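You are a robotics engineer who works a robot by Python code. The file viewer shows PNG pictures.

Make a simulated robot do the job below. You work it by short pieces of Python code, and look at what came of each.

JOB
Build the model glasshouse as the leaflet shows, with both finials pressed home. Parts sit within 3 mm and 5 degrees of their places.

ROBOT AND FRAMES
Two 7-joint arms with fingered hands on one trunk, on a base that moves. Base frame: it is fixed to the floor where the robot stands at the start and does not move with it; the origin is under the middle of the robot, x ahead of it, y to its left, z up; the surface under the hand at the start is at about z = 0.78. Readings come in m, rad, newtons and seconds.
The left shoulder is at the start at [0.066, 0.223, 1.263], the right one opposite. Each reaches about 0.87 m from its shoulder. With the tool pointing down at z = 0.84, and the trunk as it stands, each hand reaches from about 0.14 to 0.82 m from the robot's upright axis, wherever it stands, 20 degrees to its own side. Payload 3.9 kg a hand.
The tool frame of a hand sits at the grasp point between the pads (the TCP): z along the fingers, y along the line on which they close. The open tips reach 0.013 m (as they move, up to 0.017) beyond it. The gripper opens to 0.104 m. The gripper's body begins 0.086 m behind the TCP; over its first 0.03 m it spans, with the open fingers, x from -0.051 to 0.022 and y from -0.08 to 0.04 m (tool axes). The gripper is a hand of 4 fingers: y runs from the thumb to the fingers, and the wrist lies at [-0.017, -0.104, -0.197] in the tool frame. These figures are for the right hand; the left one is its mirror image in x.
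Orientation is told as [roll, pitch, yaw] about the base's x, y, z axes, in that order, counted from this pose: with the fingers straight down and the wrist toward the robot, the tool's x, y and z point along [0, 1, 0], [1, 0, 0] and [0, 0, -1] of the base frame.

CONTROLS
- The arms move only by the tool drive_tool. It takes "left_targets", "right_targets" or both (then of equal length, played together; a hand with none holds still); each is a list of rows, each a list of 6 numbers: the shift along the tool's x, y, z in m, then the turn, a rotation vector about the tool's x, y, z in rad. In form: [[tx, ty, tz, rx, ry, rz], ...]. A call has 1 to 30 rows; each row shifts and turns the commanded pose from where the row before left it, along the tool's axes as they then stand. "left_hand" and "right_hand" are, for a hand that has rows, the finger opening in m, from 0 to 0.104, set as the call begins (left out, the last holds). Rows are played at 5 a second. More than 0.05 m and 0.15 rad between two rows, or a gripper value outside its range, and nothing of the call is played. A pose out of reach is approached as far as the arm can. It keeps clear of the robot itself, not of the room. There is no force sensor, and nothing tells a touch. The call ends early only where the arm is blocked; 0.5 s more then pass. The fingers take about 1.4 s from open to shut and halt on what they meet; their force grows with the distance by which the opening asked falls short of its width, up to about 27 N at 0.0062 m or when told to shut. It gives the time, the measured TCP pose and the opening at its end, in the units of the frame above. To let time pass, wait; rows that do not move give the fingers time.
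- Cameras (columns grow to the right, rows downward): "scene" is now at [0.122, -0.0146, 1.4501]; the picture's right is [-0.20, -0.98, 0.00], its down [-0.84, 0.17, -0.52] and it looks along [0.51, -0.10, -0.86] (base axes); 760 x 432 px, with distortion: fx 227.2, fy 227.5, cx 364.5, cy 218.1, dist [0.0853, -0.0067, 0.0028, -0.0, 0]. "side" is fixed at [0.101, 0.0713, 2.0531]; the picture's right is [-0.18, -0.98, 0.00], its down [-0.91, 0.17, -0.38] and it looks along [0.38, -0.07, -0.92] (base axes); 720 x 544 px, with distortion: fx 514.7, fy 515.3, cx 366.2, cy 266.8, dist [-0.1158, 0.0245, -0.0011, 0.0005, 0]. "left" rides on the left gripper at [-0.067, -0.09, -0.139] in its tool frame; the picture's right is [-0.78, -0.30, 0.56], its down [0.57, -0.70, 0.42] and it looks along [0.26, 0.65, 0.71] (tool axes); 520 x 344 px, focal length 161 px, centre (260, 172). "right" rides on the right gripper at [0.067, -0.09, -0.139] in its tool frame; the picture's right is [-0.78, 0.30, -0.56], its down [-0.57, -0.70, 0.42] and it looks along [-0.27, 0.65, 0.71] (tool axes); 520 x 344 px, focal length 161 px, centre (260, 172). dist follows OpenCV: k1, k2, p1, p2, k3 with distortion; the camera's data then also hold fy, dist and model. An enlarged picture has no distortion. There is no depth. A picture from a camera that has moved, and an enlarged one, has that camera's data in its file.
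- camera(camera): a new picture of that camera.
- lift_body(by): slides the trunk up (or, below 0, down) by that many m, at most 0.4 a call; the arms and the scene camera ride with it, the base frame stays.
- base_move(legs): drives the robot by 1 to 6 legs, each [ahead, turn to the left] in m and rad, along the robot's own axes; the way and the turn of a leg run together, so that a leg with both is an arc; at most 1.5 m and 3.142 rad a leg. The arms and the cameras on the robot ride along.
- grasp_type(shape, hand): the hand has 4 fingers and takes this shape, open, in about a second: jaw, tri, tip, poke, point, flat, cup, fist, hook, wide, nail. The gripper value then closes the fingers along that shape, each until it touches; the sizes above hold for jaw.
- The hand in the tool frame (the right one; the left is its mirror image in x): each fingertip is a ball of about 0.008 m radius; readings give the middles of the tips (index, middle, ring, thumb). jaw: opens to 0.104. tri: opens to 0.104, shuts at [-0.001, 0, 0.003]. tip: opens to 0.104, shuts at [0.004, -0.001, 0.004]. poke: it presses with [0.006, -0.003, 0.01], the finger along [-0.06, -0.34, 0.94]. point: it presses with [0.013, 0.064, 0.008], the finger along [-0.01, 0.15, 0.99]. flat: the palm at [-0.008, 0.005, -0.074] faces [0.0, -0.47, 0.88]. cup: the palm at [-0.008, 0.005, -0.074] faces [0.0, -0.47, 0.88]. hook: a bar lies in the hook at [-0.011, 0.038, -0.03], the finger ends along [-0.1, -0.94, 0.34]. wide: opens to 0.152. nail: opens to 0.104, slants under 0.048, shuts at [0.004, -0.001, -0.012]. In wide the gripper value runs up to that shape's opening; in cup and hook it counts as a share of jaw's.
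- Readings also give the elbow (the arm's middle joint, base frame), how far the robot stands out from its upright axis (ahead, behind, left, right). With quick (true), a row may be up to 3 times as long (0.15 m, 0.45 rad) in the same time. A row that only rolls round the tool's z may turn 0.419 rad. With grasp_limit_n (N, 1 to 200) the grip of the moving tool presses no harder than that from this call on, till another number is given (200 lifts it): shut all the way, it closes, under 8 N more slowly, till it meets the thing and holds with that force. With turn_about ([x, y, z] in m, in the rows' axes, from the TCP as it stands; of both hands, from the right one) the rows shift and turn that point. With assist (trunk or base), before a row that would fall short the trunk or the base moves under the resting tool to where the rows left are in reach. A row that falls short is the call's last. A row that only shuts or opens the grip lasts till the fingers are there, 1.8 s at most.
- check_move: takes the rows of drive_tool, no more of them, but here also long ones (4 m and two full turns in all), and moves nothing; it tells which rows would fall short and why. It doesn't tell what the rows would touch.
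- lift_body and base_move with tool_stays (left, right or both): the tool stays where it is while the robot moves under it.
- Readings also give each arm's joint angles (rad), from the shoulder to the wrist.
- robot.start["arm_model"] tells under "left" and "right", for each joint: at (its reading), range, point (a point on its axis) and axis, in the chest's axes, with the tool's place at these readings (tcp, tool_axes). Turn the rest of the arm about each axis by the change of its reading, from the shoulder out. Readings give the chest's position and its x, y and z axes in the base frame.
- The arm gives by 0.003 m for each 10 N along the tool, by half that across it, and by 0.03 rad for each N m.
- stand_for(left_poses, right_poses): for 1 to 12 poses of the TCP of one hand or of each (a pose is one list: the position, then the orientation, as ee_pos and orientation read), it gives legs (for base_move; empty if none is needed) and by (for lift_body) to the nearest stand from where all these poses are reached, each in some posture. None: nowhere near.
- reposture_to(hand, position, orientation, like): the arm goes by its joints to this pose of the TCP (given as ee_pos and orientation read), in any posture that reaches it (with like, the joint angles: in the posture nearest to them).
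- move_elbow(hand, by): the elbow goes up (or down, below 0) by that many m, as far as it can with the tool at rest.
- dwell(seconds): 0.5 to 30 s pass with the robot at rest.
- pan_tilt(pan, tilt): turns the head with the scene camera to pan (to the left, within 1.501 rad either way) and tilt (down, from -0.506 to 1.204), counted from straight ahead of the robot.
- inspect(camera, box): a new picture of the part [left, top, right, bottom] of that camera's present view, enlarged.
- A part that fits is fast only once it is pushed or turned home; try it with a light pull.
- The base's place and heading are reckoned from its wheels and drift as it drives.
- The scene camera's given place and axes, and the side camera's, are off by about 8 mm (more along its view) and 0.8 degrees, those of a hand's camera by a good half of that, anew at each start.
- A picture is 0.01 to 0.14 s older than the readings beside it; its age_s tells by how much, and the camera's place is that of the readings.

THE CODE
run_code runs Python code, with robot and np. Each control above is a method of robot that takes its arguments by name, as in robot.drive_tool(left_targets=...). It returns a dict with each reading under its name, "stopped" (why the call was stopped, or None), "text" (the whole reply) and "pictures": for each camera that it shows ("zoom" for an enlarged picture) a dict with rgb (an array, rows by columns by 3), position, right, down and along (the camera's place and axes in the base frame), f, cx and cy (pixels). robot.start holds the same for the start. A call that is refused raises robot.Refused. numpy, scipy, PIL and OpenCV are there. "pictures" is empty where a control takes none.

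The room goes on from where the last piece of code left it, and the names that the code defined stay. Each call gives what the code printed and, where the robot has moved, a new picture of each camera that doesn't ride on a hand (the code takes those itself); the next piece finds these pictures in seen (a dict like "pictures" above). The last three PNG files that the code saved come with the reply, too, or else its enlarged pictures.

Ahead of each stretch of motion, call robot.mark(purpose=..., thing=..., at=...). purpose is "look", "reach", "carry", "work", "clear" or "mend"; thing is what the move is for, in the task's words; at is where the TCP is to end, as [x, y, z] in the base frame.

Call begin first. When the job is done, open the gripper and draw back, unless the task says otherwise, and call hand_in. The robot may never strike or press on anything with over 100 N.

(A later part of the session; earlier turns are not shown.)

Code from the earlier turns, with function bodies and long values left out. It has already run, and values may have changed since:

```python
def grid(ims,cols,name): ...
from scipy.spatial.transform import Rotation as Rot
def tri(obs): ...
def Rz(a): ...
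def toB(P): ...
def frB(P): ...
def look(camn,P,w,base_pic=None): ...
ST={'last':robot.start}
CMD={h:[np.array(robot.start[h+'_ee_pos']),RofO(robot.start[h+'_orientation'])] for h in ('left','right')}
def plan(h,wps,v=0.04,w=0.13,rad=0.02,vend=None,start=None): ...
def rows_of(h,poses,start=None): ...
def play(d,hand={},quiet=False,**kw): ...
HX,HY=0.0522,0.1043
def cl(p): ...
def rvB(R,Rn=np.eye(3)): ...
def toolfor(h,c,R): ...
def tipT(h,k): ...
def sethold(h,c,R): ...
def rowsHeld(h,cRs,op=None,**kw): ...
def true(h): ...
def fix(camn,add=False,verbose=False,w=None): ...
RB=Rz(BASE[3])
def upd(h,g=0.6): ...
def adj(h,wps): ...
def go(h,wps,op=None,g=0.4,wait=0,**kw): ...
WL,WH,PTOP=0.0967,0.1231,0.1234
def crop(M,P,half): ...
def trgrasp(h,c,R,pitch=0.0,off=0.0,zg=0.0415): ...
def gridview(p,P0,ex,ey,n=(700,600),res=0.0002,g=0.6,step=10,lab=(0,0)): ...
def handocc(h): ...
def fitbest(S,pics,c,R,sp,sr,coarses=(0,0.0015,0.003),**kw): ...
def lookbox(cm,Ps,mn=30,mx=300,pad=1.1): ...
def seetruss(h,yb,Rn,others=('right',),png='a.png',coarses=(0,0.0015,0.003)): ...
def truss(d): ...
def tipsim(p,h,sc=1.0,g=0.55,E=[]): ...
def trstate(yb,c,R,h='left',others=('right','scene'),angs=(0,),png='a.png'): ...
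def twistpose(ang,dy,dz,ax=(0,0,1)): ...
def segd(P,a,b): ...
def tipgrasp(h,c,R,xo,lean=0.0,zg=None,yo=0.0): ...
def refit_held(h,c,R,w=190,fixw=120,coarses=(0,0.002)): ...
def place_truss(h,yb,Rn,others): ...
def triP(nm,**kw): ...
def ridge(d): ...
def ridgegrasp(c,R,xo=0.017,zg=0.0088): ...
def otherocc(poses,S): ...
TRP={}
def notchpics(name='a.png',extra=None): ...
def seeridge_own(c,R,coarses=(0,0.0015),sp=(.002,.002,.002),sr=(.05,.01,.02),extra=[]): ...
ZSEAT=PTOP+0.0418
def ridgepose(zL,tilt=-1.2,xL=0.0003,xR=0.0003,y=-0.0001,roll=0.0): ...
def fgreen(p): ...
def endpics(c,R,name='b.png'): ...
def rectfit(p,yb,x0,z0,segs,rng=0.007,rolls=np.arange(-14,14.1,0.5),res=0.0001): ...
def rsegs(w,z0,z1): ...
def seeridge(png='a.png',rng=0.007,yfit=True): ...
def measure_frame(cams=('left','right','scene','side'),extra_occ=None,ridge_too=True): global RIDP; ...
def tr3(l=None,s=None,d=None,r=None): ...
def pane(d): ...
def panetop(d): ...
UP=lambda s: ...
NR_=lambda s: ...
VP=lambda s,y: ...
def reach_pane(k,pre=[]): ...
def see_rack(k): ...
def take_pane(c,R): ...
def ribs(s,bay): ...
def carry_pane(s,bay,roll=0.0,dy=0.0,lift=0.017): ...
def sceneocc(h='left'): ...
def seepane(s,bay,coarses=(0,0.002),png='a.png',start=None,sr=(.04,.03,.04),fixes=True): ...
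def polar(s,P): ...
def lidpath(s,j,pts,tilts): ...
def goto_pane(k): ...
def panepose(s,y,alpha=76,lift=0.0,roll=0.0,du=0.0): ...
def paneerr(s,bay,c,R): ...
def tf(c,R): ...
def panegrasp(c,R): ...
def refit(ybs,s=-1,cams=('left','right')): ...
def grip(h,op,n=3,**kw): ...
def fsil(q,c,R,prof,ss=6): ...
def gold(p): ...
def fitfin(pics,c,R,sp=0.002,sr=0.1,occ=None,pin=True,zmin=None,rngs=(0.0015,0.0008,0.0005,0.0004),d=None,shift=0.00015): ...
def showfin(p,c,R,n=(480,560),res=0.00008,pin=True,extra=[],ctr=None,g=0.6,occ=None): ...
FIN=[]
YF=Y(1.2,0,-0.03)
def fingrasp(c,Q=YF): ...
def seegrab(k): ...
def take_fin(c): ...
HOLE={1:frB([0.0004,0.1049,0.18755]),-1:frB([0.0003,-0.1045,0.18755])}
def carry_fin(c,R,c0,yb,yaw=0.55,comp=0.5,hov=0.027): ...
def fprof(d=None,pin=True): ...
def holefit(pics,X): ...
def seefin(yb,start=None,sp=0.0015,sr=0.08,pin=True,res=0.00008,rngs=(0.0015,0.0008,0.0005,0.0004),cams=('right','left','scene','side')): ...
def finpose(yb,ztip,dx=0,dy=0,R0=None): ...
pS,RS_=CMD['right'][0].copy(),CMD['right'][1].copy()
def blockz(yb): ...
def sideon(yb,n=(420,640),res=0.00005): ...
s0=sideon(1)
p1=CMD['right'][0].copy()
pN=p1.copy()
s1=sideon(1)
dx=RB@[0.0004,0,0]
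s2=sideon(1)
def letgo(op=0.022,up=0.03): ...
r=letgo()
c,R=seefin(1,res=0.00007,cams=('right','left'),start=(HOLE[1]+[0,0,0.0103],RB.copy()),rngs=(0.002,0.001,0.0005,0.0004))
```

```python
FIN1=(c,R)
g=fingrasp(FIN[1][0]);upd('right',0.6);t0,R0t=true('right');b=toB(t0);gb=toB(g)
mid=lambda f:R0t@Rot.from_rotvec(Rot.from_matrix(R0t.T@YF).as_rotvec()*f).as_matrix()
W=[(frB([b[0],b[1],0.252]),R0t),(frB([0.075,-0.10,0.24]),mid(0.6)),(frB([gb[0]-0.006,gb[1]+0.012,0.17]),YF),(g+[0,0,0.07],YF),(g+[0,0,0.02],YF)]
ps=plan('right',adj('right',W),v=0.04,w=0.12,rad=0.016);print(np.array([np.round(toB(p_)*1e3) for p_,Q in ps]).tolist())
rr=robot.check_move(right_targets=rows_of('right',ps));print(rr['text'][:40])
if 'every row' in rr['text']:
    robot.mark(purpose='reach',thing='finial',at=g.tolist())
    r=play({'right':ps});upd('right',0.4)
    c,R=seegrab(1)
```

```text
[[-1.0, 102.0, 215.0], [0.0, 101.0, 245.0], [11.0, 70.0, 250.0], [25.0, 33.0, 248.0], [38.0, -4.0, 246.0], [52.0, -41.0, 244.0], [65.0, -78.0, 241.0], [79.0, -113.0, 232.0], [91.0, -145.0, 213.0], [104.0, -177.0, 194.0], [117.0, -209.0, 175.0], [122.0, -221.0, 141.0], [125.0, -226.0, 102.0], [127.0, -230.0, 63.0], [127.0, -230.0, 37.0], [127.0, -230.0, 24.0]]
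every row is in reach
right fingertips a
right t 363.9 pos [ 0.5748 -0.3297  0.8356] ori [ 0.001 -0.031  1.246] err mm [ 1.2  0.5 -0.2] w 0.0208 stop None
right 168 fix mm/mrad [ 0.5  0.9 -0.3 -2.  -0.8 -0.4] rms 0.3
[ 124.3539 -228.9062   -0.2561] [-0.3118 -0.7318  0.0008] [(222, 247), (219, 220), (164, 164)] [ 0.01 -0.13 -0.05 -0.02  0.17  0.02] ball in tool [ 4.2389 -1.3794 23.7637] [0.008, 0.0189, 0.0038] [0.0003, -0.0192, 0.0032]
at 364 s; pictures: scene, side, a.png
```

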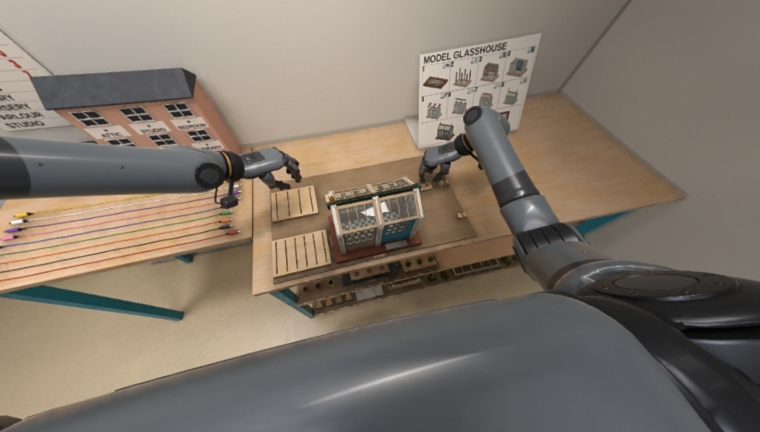

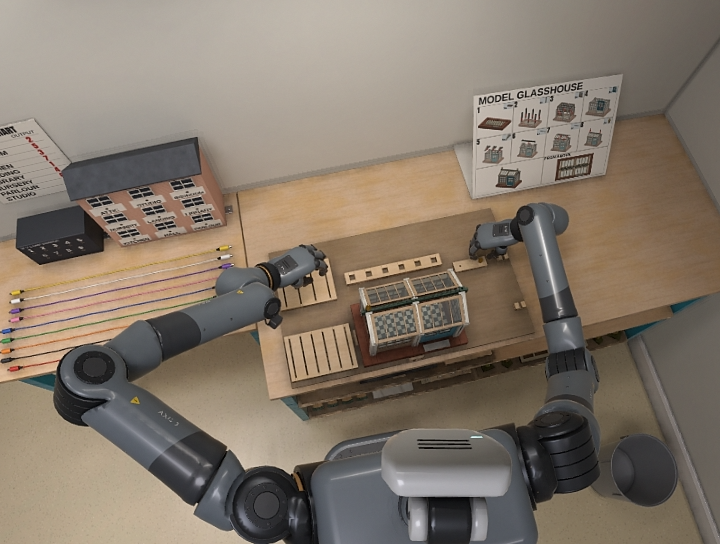

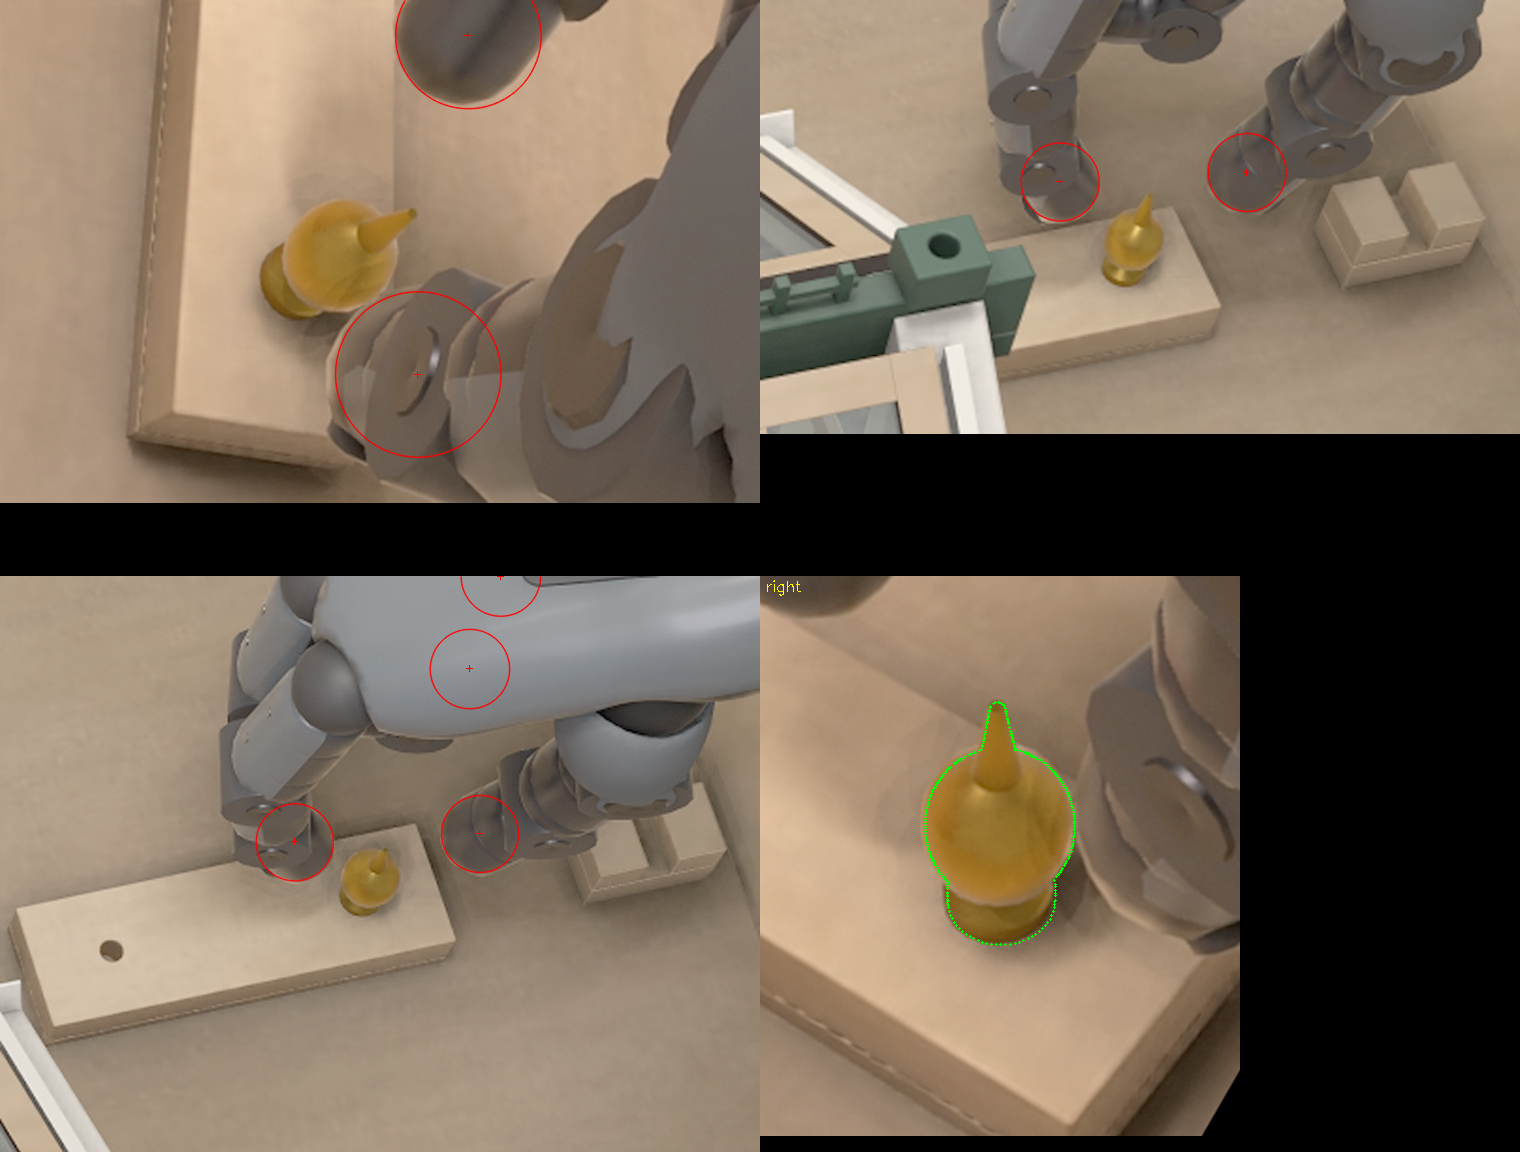

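```python
pS_=look('scene',c+[0,0,0.008],45);pD_=look('side',c+[0,0,0.008],60)
X,res=tri([(cl(pS_),np.array([1358-760,253])),(cl(pD_),np.array([592,869-576])*720/760)]);print(toB(X)*1e3,res)
print([np.round(toB(tipT('right',j))*1e3,1) for j in(0,3)])
P_=[look(cm,HOLE[-1],40) for cm in('scene','side','left')];print(holefit(P_,HOLE[-1]))
measure_frame(cams=('left','scene','side'))
grid([gridview(p,HOLE[-1],-RB[:,1],-RB[:,0],n=(440,440),res=0.00004,step=1) for p in P_[:2]]+[sideon(-1,n=(440,440),res=0.0001)],3,'a.png')
```

```text
[ 122.0121 -282.5891  -17.6508] [0.0007144810576535709, 0.0007144810576535721]
[array([ 127.9, -209.2,   20.3]), array([ 121.4, -247.5,   19.8])]
[('scene', [-0.78, 0.42], np.float64(0.73)), ('side', [-0.62, 0.66], np.float64(0.71)), ('left', [-0.38, 0.78], np.float64(0.21))]
truss [-0.1   0.01  0.79] [-0.49  0.11  0.12] rib y at near/far eave, apex [-0.01  0.25  0.44] [(477, 1332), (300, 1061), (454, 1089)]
truss [-0.14  0.61  2.1 ] [-0.19 -0.6   0.12] rib y at near/far eave, apex [0.53 0.78 0.77] [(300, 1180), (317, 1187), (472, 1202)]
truss [ 0.42 -0.63 -2.21] [-0.24 -0.16 -0.07] rib y at near/far eave, apex [-0.5  -0.65 -0.42] [(382, 1035), (458, 1228), (405, 1250)]
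ridge [-0.38  0.85  1.5 ] [-0.25 -0.5  -0.04] [(80, 820), (158, 820), (373, 849), (311, 849), (25, 542)]
at 364 s; pictures: a.png
```

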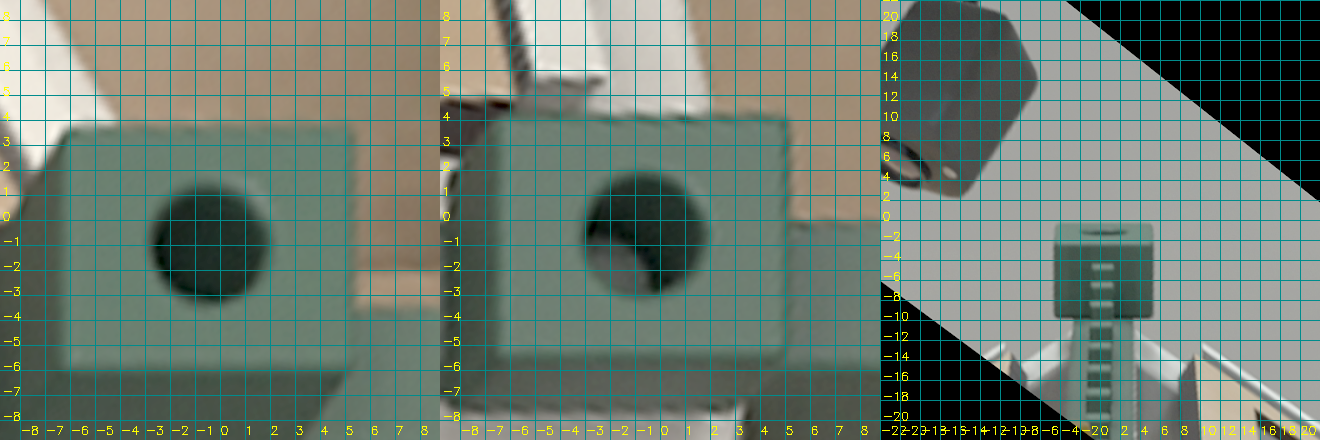

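```python
HOLE[-1]=HOLE[-1]+RB@[-0.00045,0.0005,0]
for yb in (HY,0,-HY): TRP[yb]=(frB([0.0001,yb+0.0003,PTOP+0.0006]),RB.copy())
RIDP=(frB([0.0,0.0005,ZSEAT+0.0001]),RB@Rz(-np.pi/2))
def take_fin(c,off=(0.0036,-0.0003,0.0046)):
    g=c-YF@np.array(off);upd('right',0.8)
    r=go('right',[(g,YF)],v=0.01,g=0,quiet=True)
    r=grip('right',0.0,n=3,grasp_limit_n=9)
    fix('right',w=110);oc=handocc('right');P_=[look('right',c+[0,0,0.003],60),look('side',c+[0,0,0.003],50),look('scene',c,40)]
    c2,R2,inl,sh=fitfin(P_,c,RB.copy(),pin=False,occ=oc,sp=0.001,sr=0.04);sethold('right',c2,R2);t,Rt=true('right')
    print(toB(c2)*1e3,np.degrees(rvB(R2)),inl,sh,'ball in tool',Rt.T@(c2-t)*1e3,r['right_fingertips'][0],r['right_fingertips'][3])
    grid([showfin(p,c2,R2,pin=False) for p in P_],3,'a.png');return c2,R2
c0=frB((toB(c)+toB(FIN[1][0]))/2)
c,R=take_fin(c0)
ps,ok,tend=carry_fin(c,R,c0,-1,comp=0.0)
print(np.array([np.round(toB(p_)*1e3) for p_,Q in ps]).tolist())
```

```text
right t 366.3 pos [ 0.5725 -0.3307  0.8156] ori [ 0.    -0.029  1.236] err mm [-0.4 -0.2 -1.1] w 0.0044 stop None
[ 125.0436 -228.4466    0.4735] [-1.5995  1.0962  0.    ] [(136, 289), (78, 192), (107, 223)] [ 0.08  0.    0.06  0.07 -0.07 -0.  ] ball in tool [2.5483 0.6042 3.9045] [0.0078, 0.0096, 0.0038] [-0.002, -0.0099, 0.0037]
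15 every row is in reach
right fingertips a
[[125.0, -230.0, 6.0], [125.0, -230.0, 10.0], [125.0, -230.0, 17.0], [125.0, -230.0, 31.0], [126.0, -230.0, 61.0], [125.0, -230.0, 98.0], [123.0, -227.0, 135.0], [120.0, -224.0, 172.0], [111.0, -215.0, 202.0], [87.0, -192.0, 216.0], [62.0, -168.0, 229.0], [37.0, -144.0, 241.0], [11.0, -118.0, 241.0], [-0.0, -107.0, 231.0], [-1.0, -106.0, 219.0]]
at 366 s; pictures: scene, side, a.png
```

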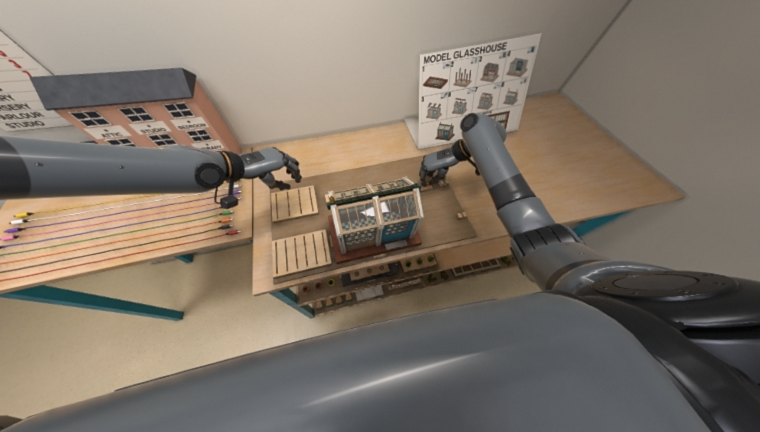

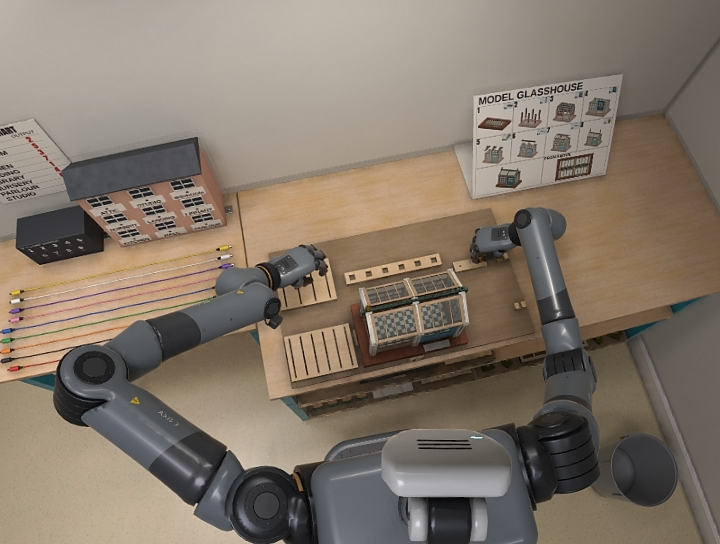

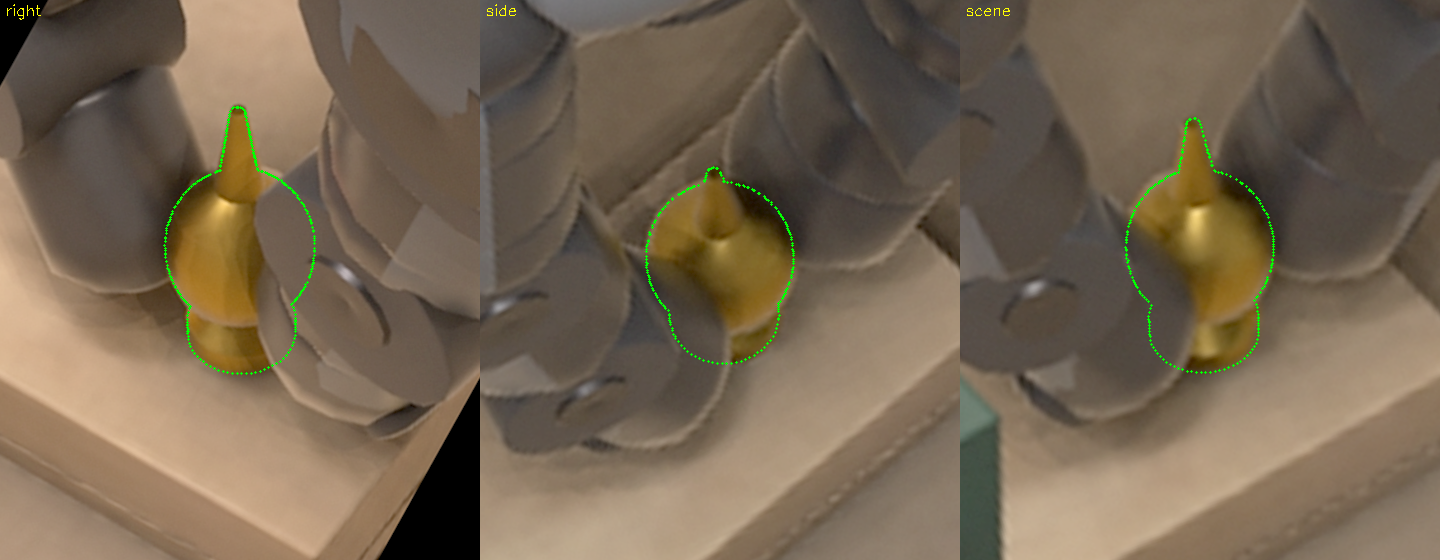

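```python
if ok:
    robot.mark(purpose='carry',thing='finial',at=tend.tolist())
    r=play({'right':ps});c,R=seefin(-1,rngs=(0.003,0.0015,0.0008,0.0005,0.0004));print(holefit(ST['pics'],HOLE[-1]))
```

```text
right t 369.8 pos [ 0.4419 -0.2152  1.0308] ori [ 0.    -0.029  0.594] err mm [ 0.7 -2.8  0.1] w 0.005 stop None
t 369.8 ball-hole [-1.71 -0.57 27.14] pin tip-hole [-2.16 -0.91  9.85] lean x,y [1.5 1.1] [(163, 318), (151, 406), (176, 312), (51, 183)] [ 0.16  0.09 -0.22 -0.24 -0.05  0.23 -0.2   0.17]
   ball in tool [ 4.   -0.26  3.38] [0.0078, 0.0096, 0.0038] [0.0002, -0.0116, 0.0029] true-cmd [ 1.27 -1.43 -0.64] read-cmd [ 0.7  -2.83  0.08]
[('right', [0.02, -0.5], np.float64(0.81)), ('left', [0.1, -0.14], np.float64(0.29)), ('scene', [-0.54, -0.02], np.float64(0.7)), ('side', [-0.22, 0.42], np.float64(0.64))]
at 370 s; pictures: scene, side, a.png
```

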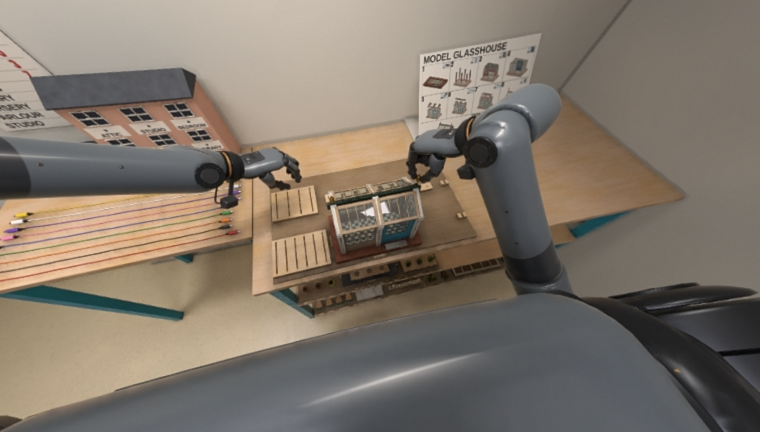

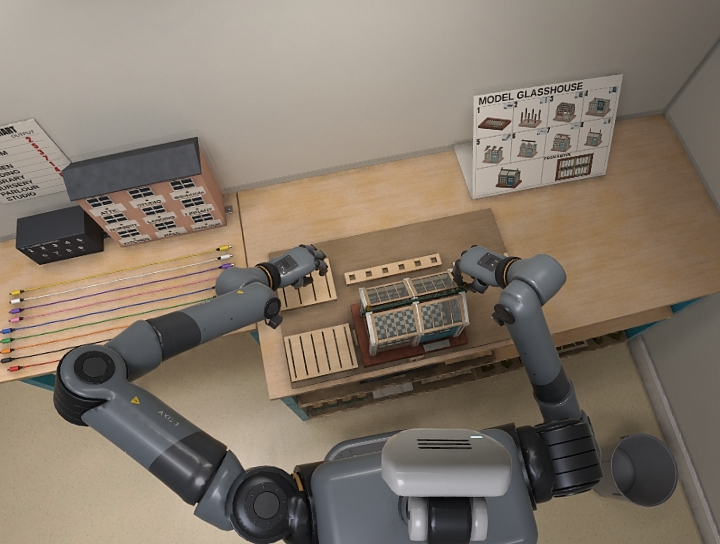

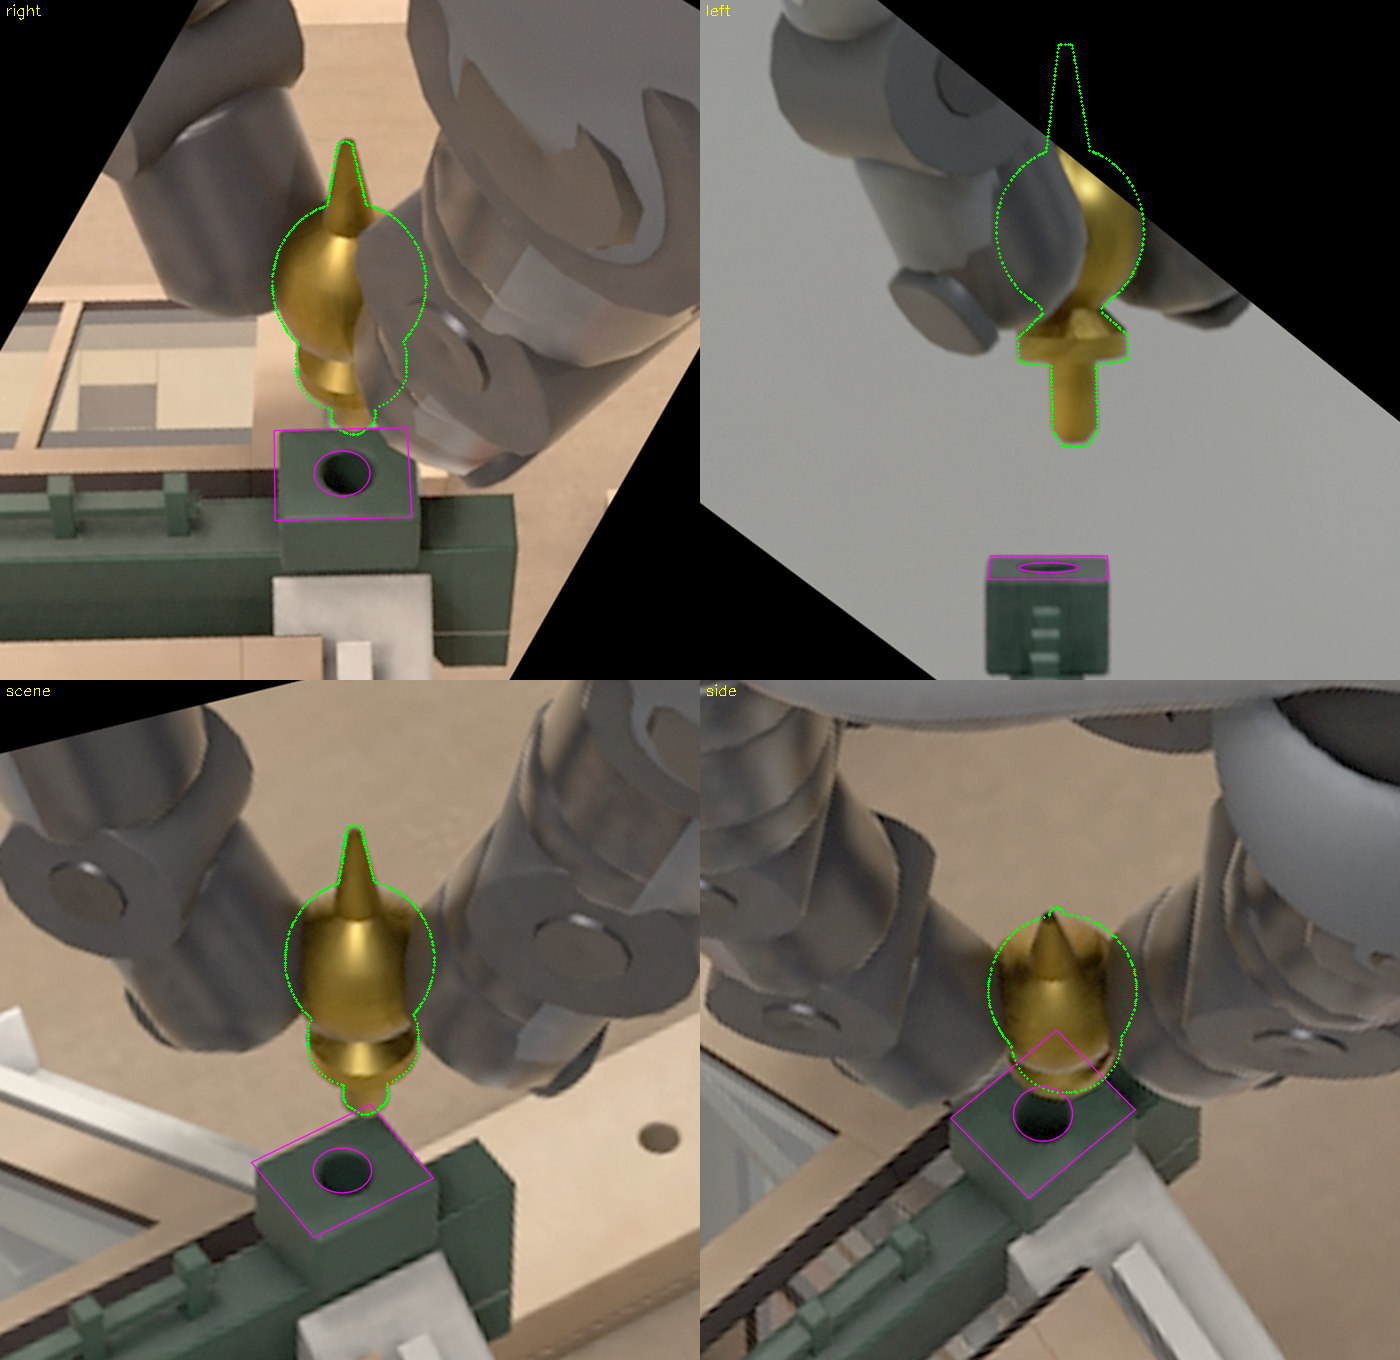

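```python
r=rowsHeld('right',[finpose(-1,0.007,-0.0004,-0.0003),finpose(-1,0.0035,-0.0002,-0.0003),finpose(-1,0.0011,-0.0002,-0.0003)])
c,R=seefin(-1,res=0.00006);print(holefit(ST['pics'],HOLE[-1]))
```

```text
right t 370.7 pos [ 0.4431 -0.2127  1.0221] ori [ 0.007 -0.066  0.593] err mm [ 0.5 -0.6  0.1] w 0.005 stop None
t 370.7 ball-hole [ 0.51  0.59 18.23] pin tip-hole [0.45 0.68 0.93] lean x,y [ 0.2 -0.3] [(156, 321), (233, 417), (173, 315), (64, 189)] [ 0.13 -0.01 -0.23 -0.28  0.1   0.32 -0.25  0.07]
   ball in tool [ 3.78 -0.23  3.64] [0.0078, 0.0096, 0.0038] [-0.0004, -0.012, 0.0031] true-cmd [ 1.79 -0.36 -0.55] read-cmd [ 0.48 -0.59  0.13]
[('right', [0.18, -0.18], np.float64(0.4)), ('left', [0.02, -0.14], np.float64(0.37)), ('scene', [-0.46, -0.06], np.float64(0.39)), ('side', [-0.78, 0.78], np.float64(0.05))]
at 371 s; pictures: scene, side, a.png
```

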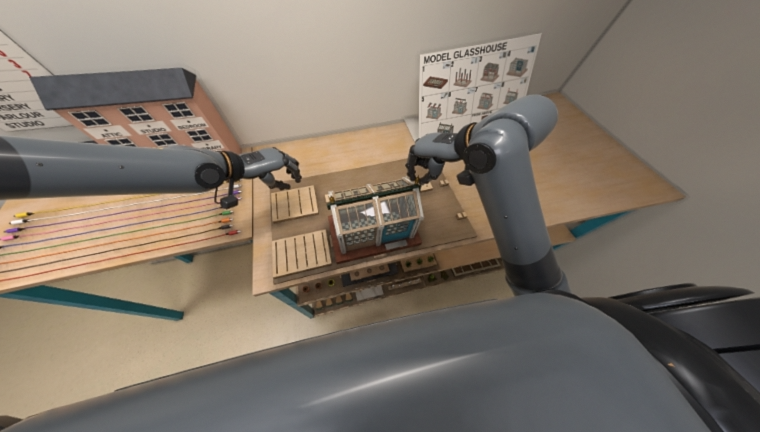

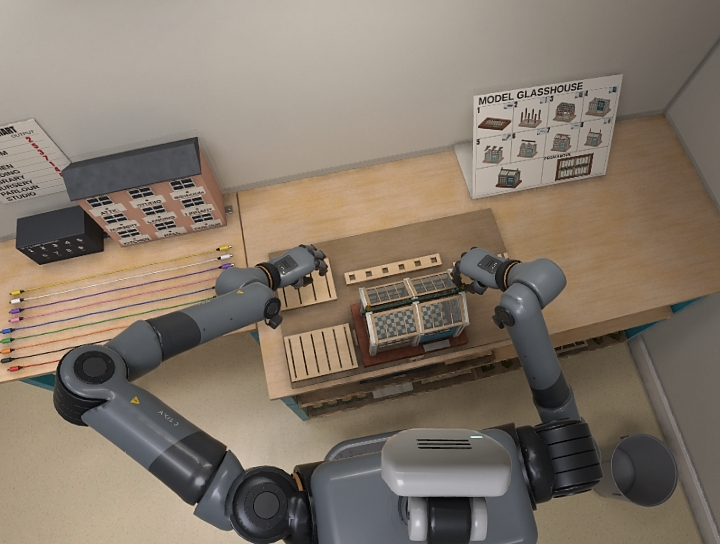

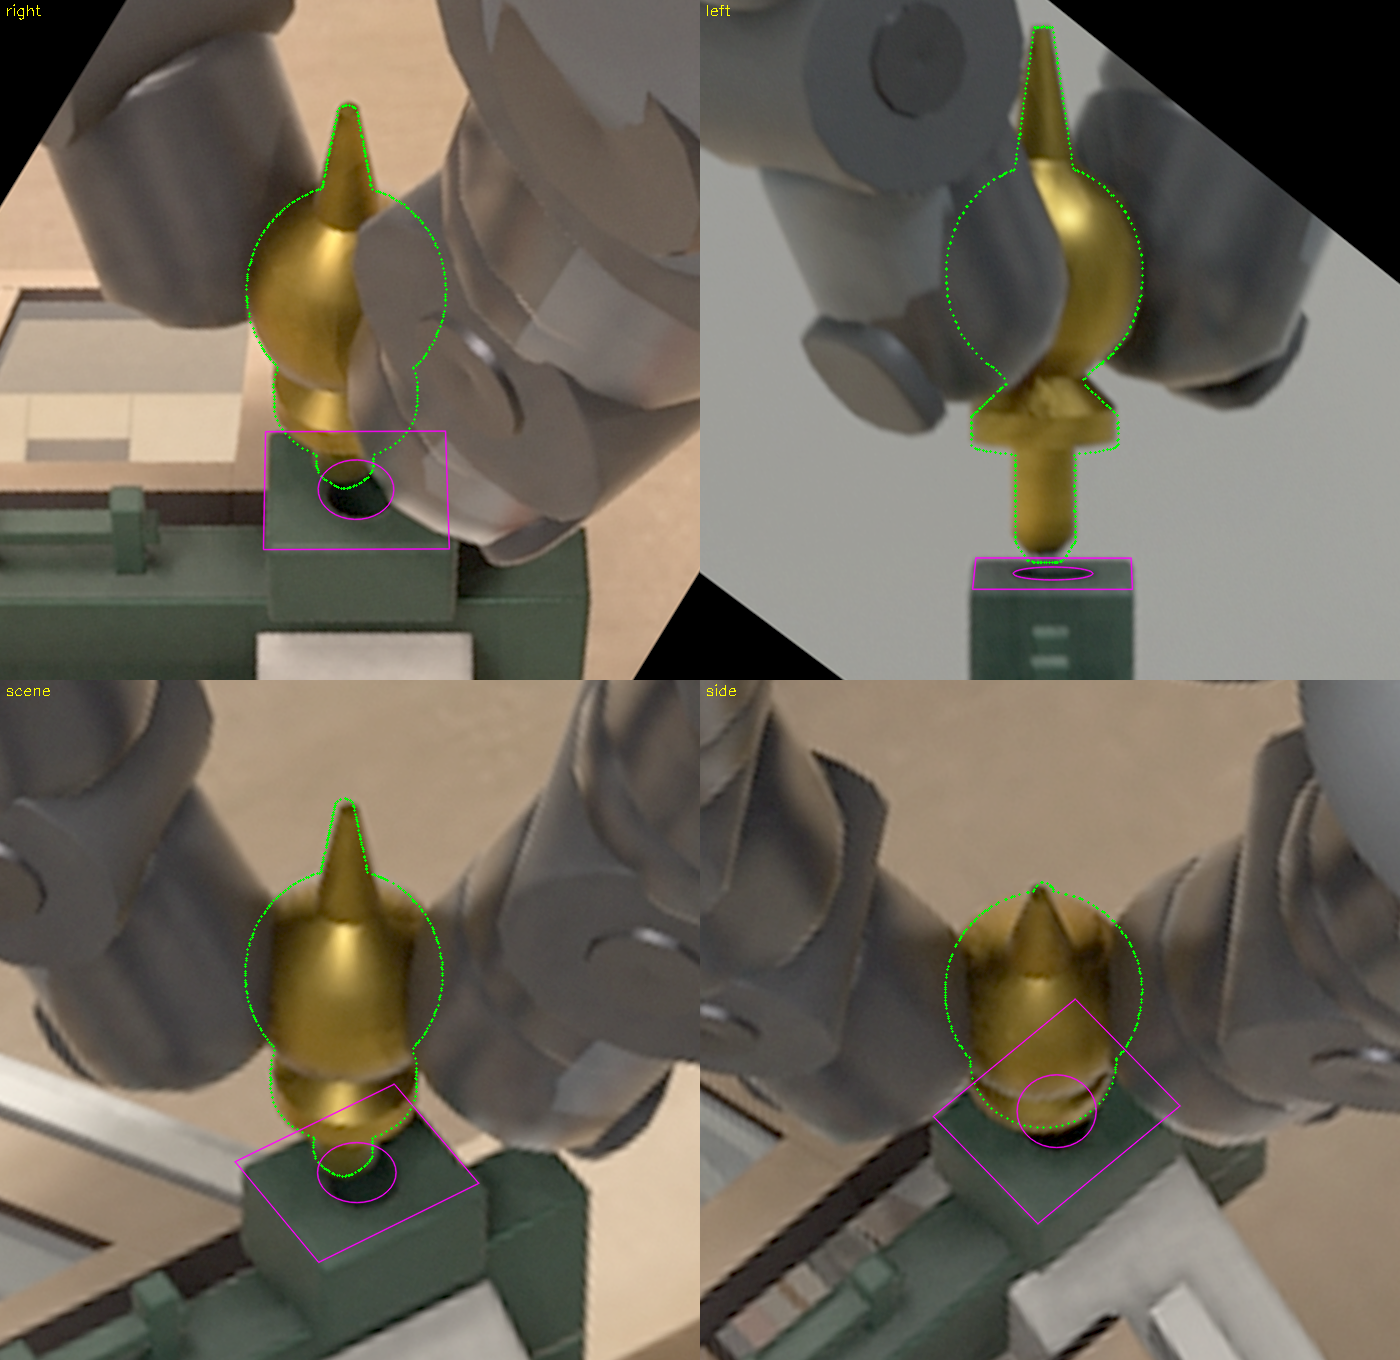

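```python
robot.mark(purpose='work',thing='finial',at=toolfor('right',*finpose(-1,-0.007))[0].tolist())
r=rowsHeld('right',[finpose(-1,z_,-0.0001,-0.0002) for z_ in(0.0006,-0.0008,-0.0028,-0.0048,-0.0066)])
c,R=seefin(-1,res=0.00006,rngs=(0.002,0.001,0.0005,0.0004))
```

```text
right t 372.2 pos [ 0.443  -0.2137  1.0149] ori [-0.002 -0.067  0.593] err mm [ 1.  -0.8  0.4] w 0.005 stop None
t 372.2 ball-hole [ 0.12 -0.75 10.96] pin tip-hole [ 0.26 -0.8  -6.34] lean x,y [-0.5  0.2] [(122, 327), (142, 431), (128, 297), (77, 191)] [ 0.03  0.1  -0.29 -0.1   0.14  0.3  -0.21 -0.05]
   ball in tool [ 3.71 -0.05  3.43] [0.0078, 0.0096, 0.0038] [-0.0004, -0.012, 0.0031] true-cmd [ 1.84 -0.93 -0.51] read-cmd [ 0.98 -0.79  0.44]
at 372 s; pictures: scene, side, a.png
```

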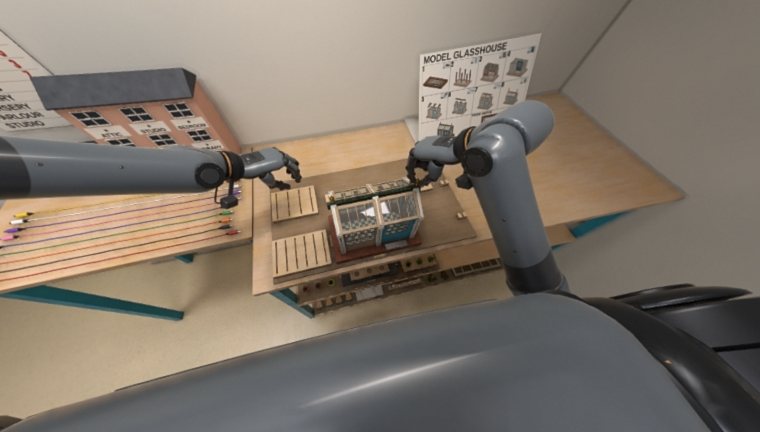

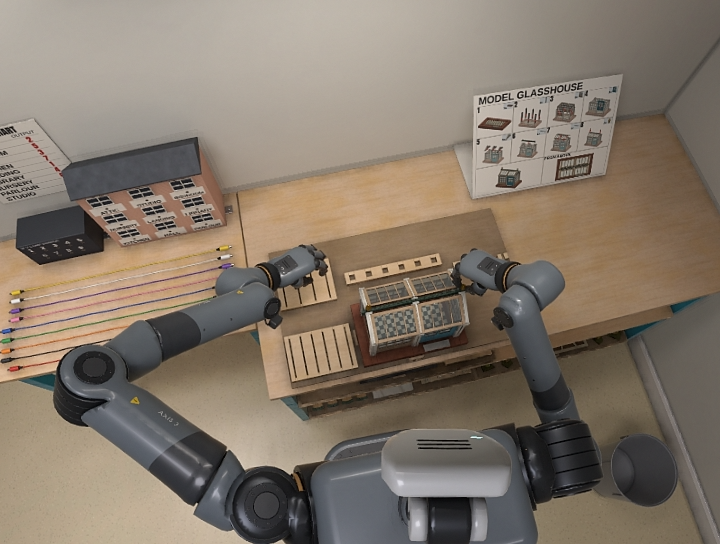

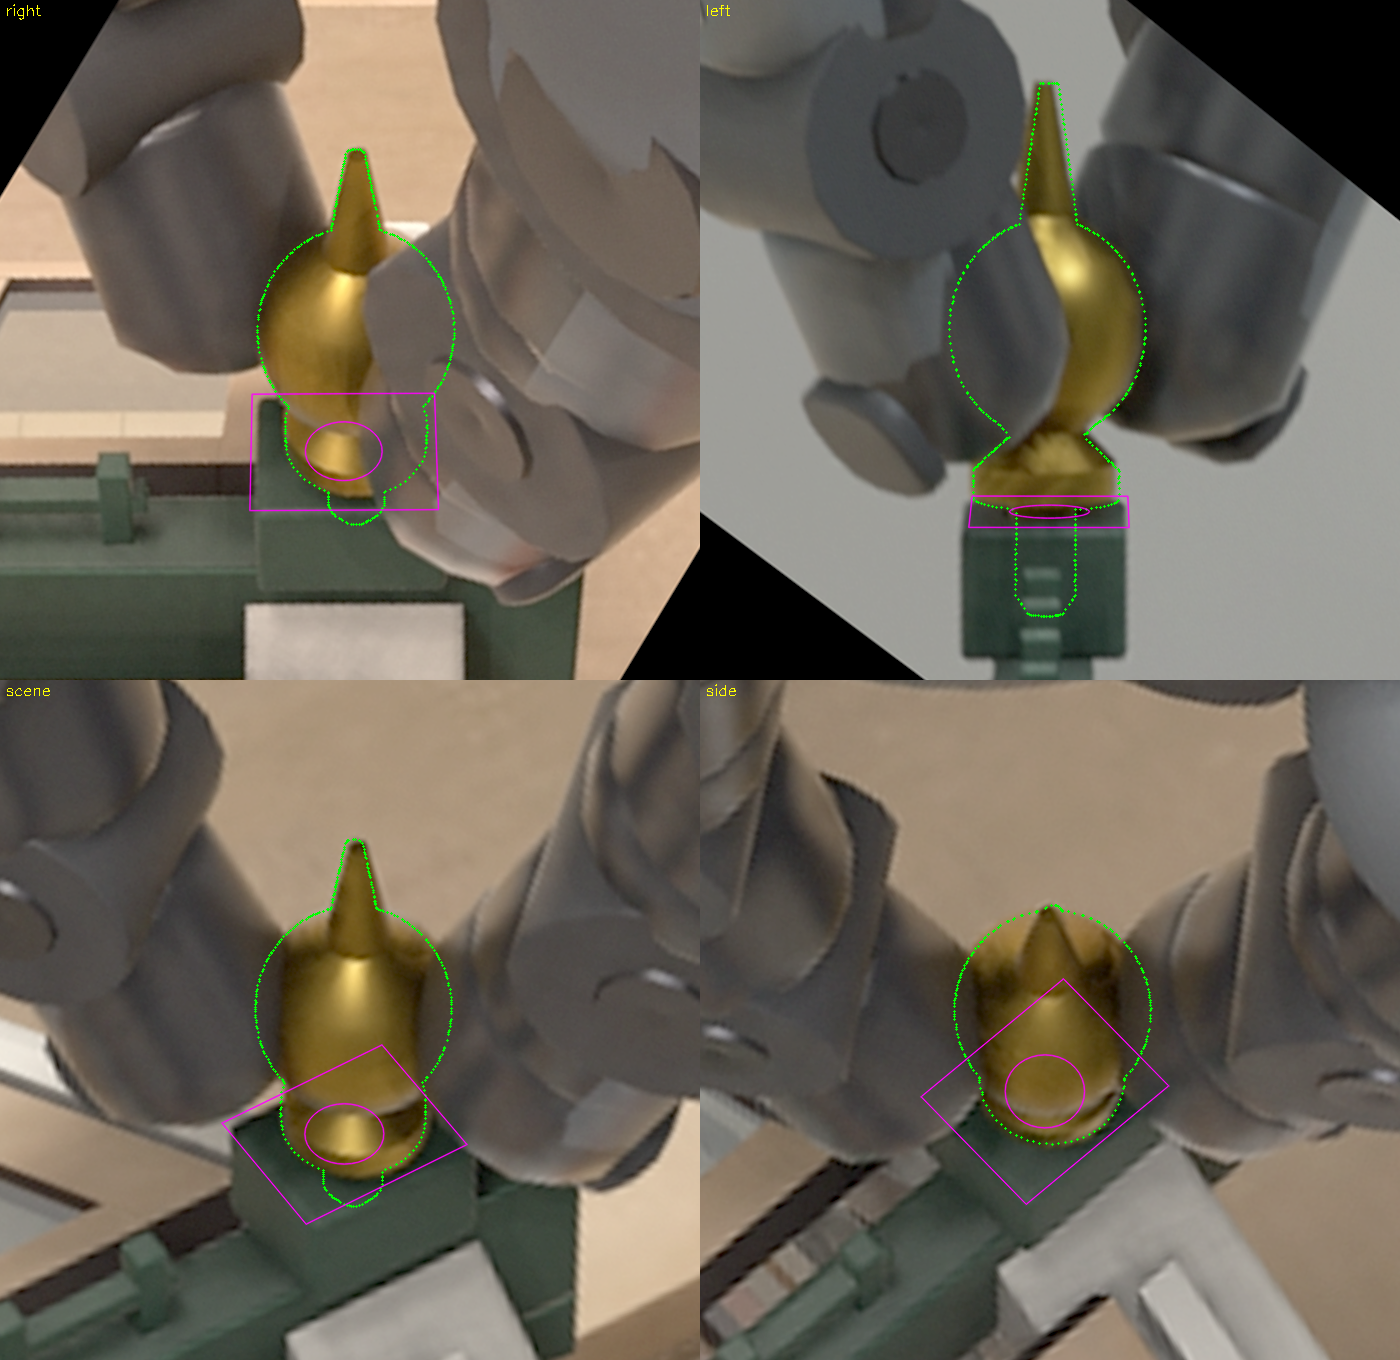

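```python
pS,RS_=CMD['right'][0].copy()+RB@[0,0.0003,0],CMD['right'][1].copy()
r=play({'right':[(pS-[0,0,z_],RS_) for z_ in(0.0013,0.0027,0.0041,0.0052,0.0058,0.0058)]})
c,R=seefin(-1,res=0.00006,start=(HOLE[-1]+[0,0,0.0099],R),rngs=(0.002,0.001,0.0005,0.0004))
s0=sideon(-1)
```

```text
right t 373.7 pos [ 0.4446 -0.214   1.0124] ori [-0.001 -0.069  0.593] err mm [ 2.6 -1.4  3.7] w 0.0052 stop None
t 373.7 ball-hole [-0.1  -0.27  9.78] pin tip-hole [ 0.19 -0.04 -7.52] lean x,y [-1.  -0.8] [(113, 320), (136, 411), (84, 302), (31, 178)] [ 0.11  0.07 -0.24 -0.16  0.03  0.36 -0.2  -0.01]
   ball in tool [ 3.74 -0.1   2.37] [0.0078, 0.0096, 0.0038] [-0.0012, -0.0107, 0.0024] true-cmd [ 1.73 -0.72  3.05] read-cmd [ 2.59 -1.39  3.74]
at 374 s; pictures: scene, side, a.png
```

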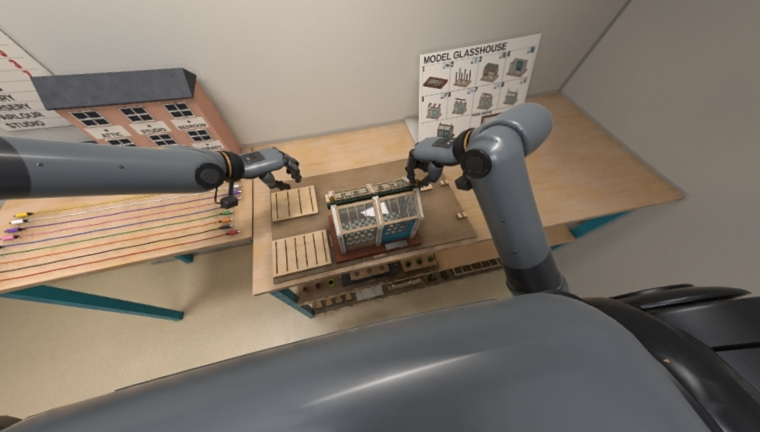

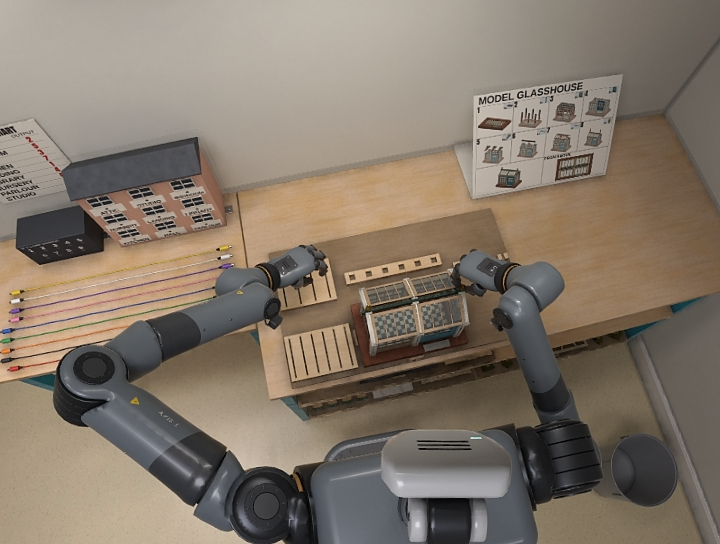

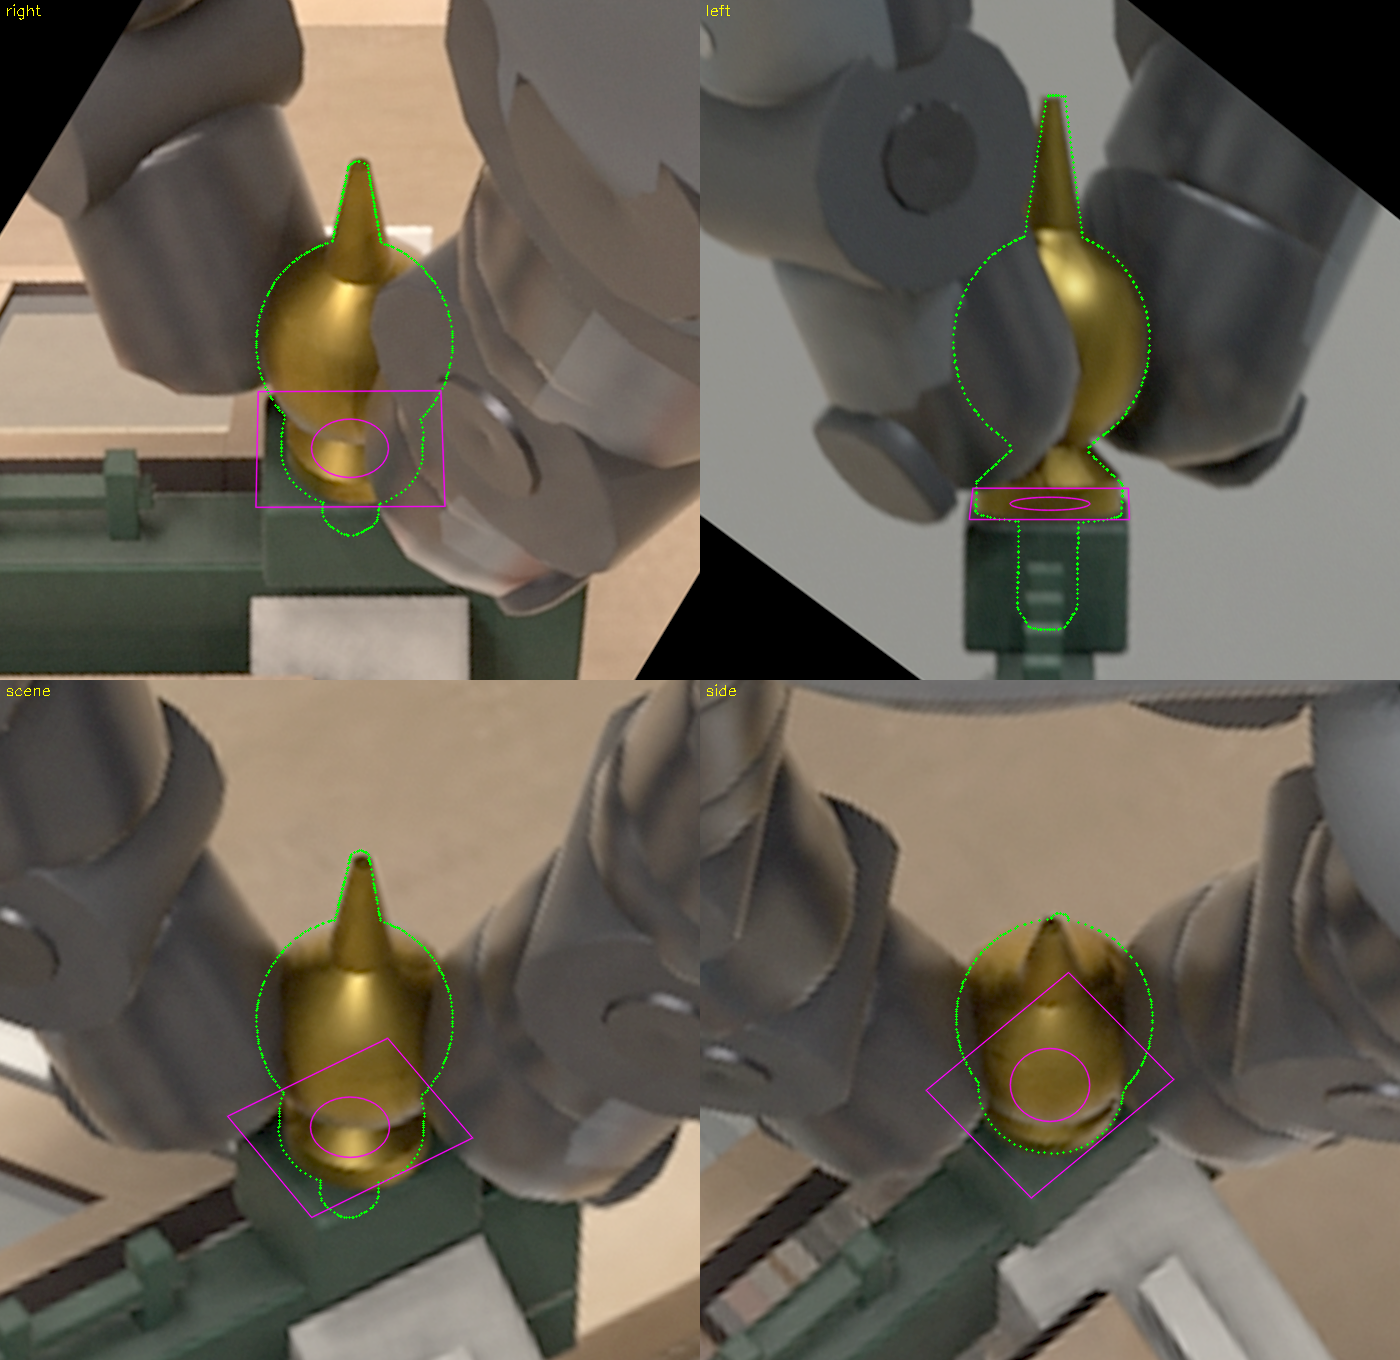

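```python
r=play({'right':[(pS+[0,0,z_],RS_) for z_ in(-0.0035,-0.0012,0.0004,0.0016)]})
c,R=seefin(-1,res=0.00006,start=(HOLE[-1]+[0,0,0.012],R),rngs=(0.002,0.001,0.0005,0.0004))
s1=sideon(-1);grid([s0,s1],2,'b.png')
```

```text
right t 374.7 pos [ 0.4424 -0.2125  1.0163] ori [-0.001 -0.067  0.594] err mm [0.4 0.1 0.2] w 0.0052 stop None
t 374.7 ball-hole [-0.2  -0.01 12.78] pin tip-hole [ 0.11 -0.27 -4.52] lean x,y [-1.   0.8] [(127, 320), (142, 430), (125, 298), (68, 167)] [ 0.22  0.13 -0.27 -0.1   0.05  0.31 -0.28  0.13]
   ball in tool [ 3.62 -0.13  3.4 ] [0.0078, 0.0096, 0.0038] [-0.0007, -0.0124, 0.0032] true-cmd [ 1.52 -0.39 -0.32] read-cmd [0.39 0.11 0.24]
at 375 s; pictures: scene, side, a.png, b.png
```

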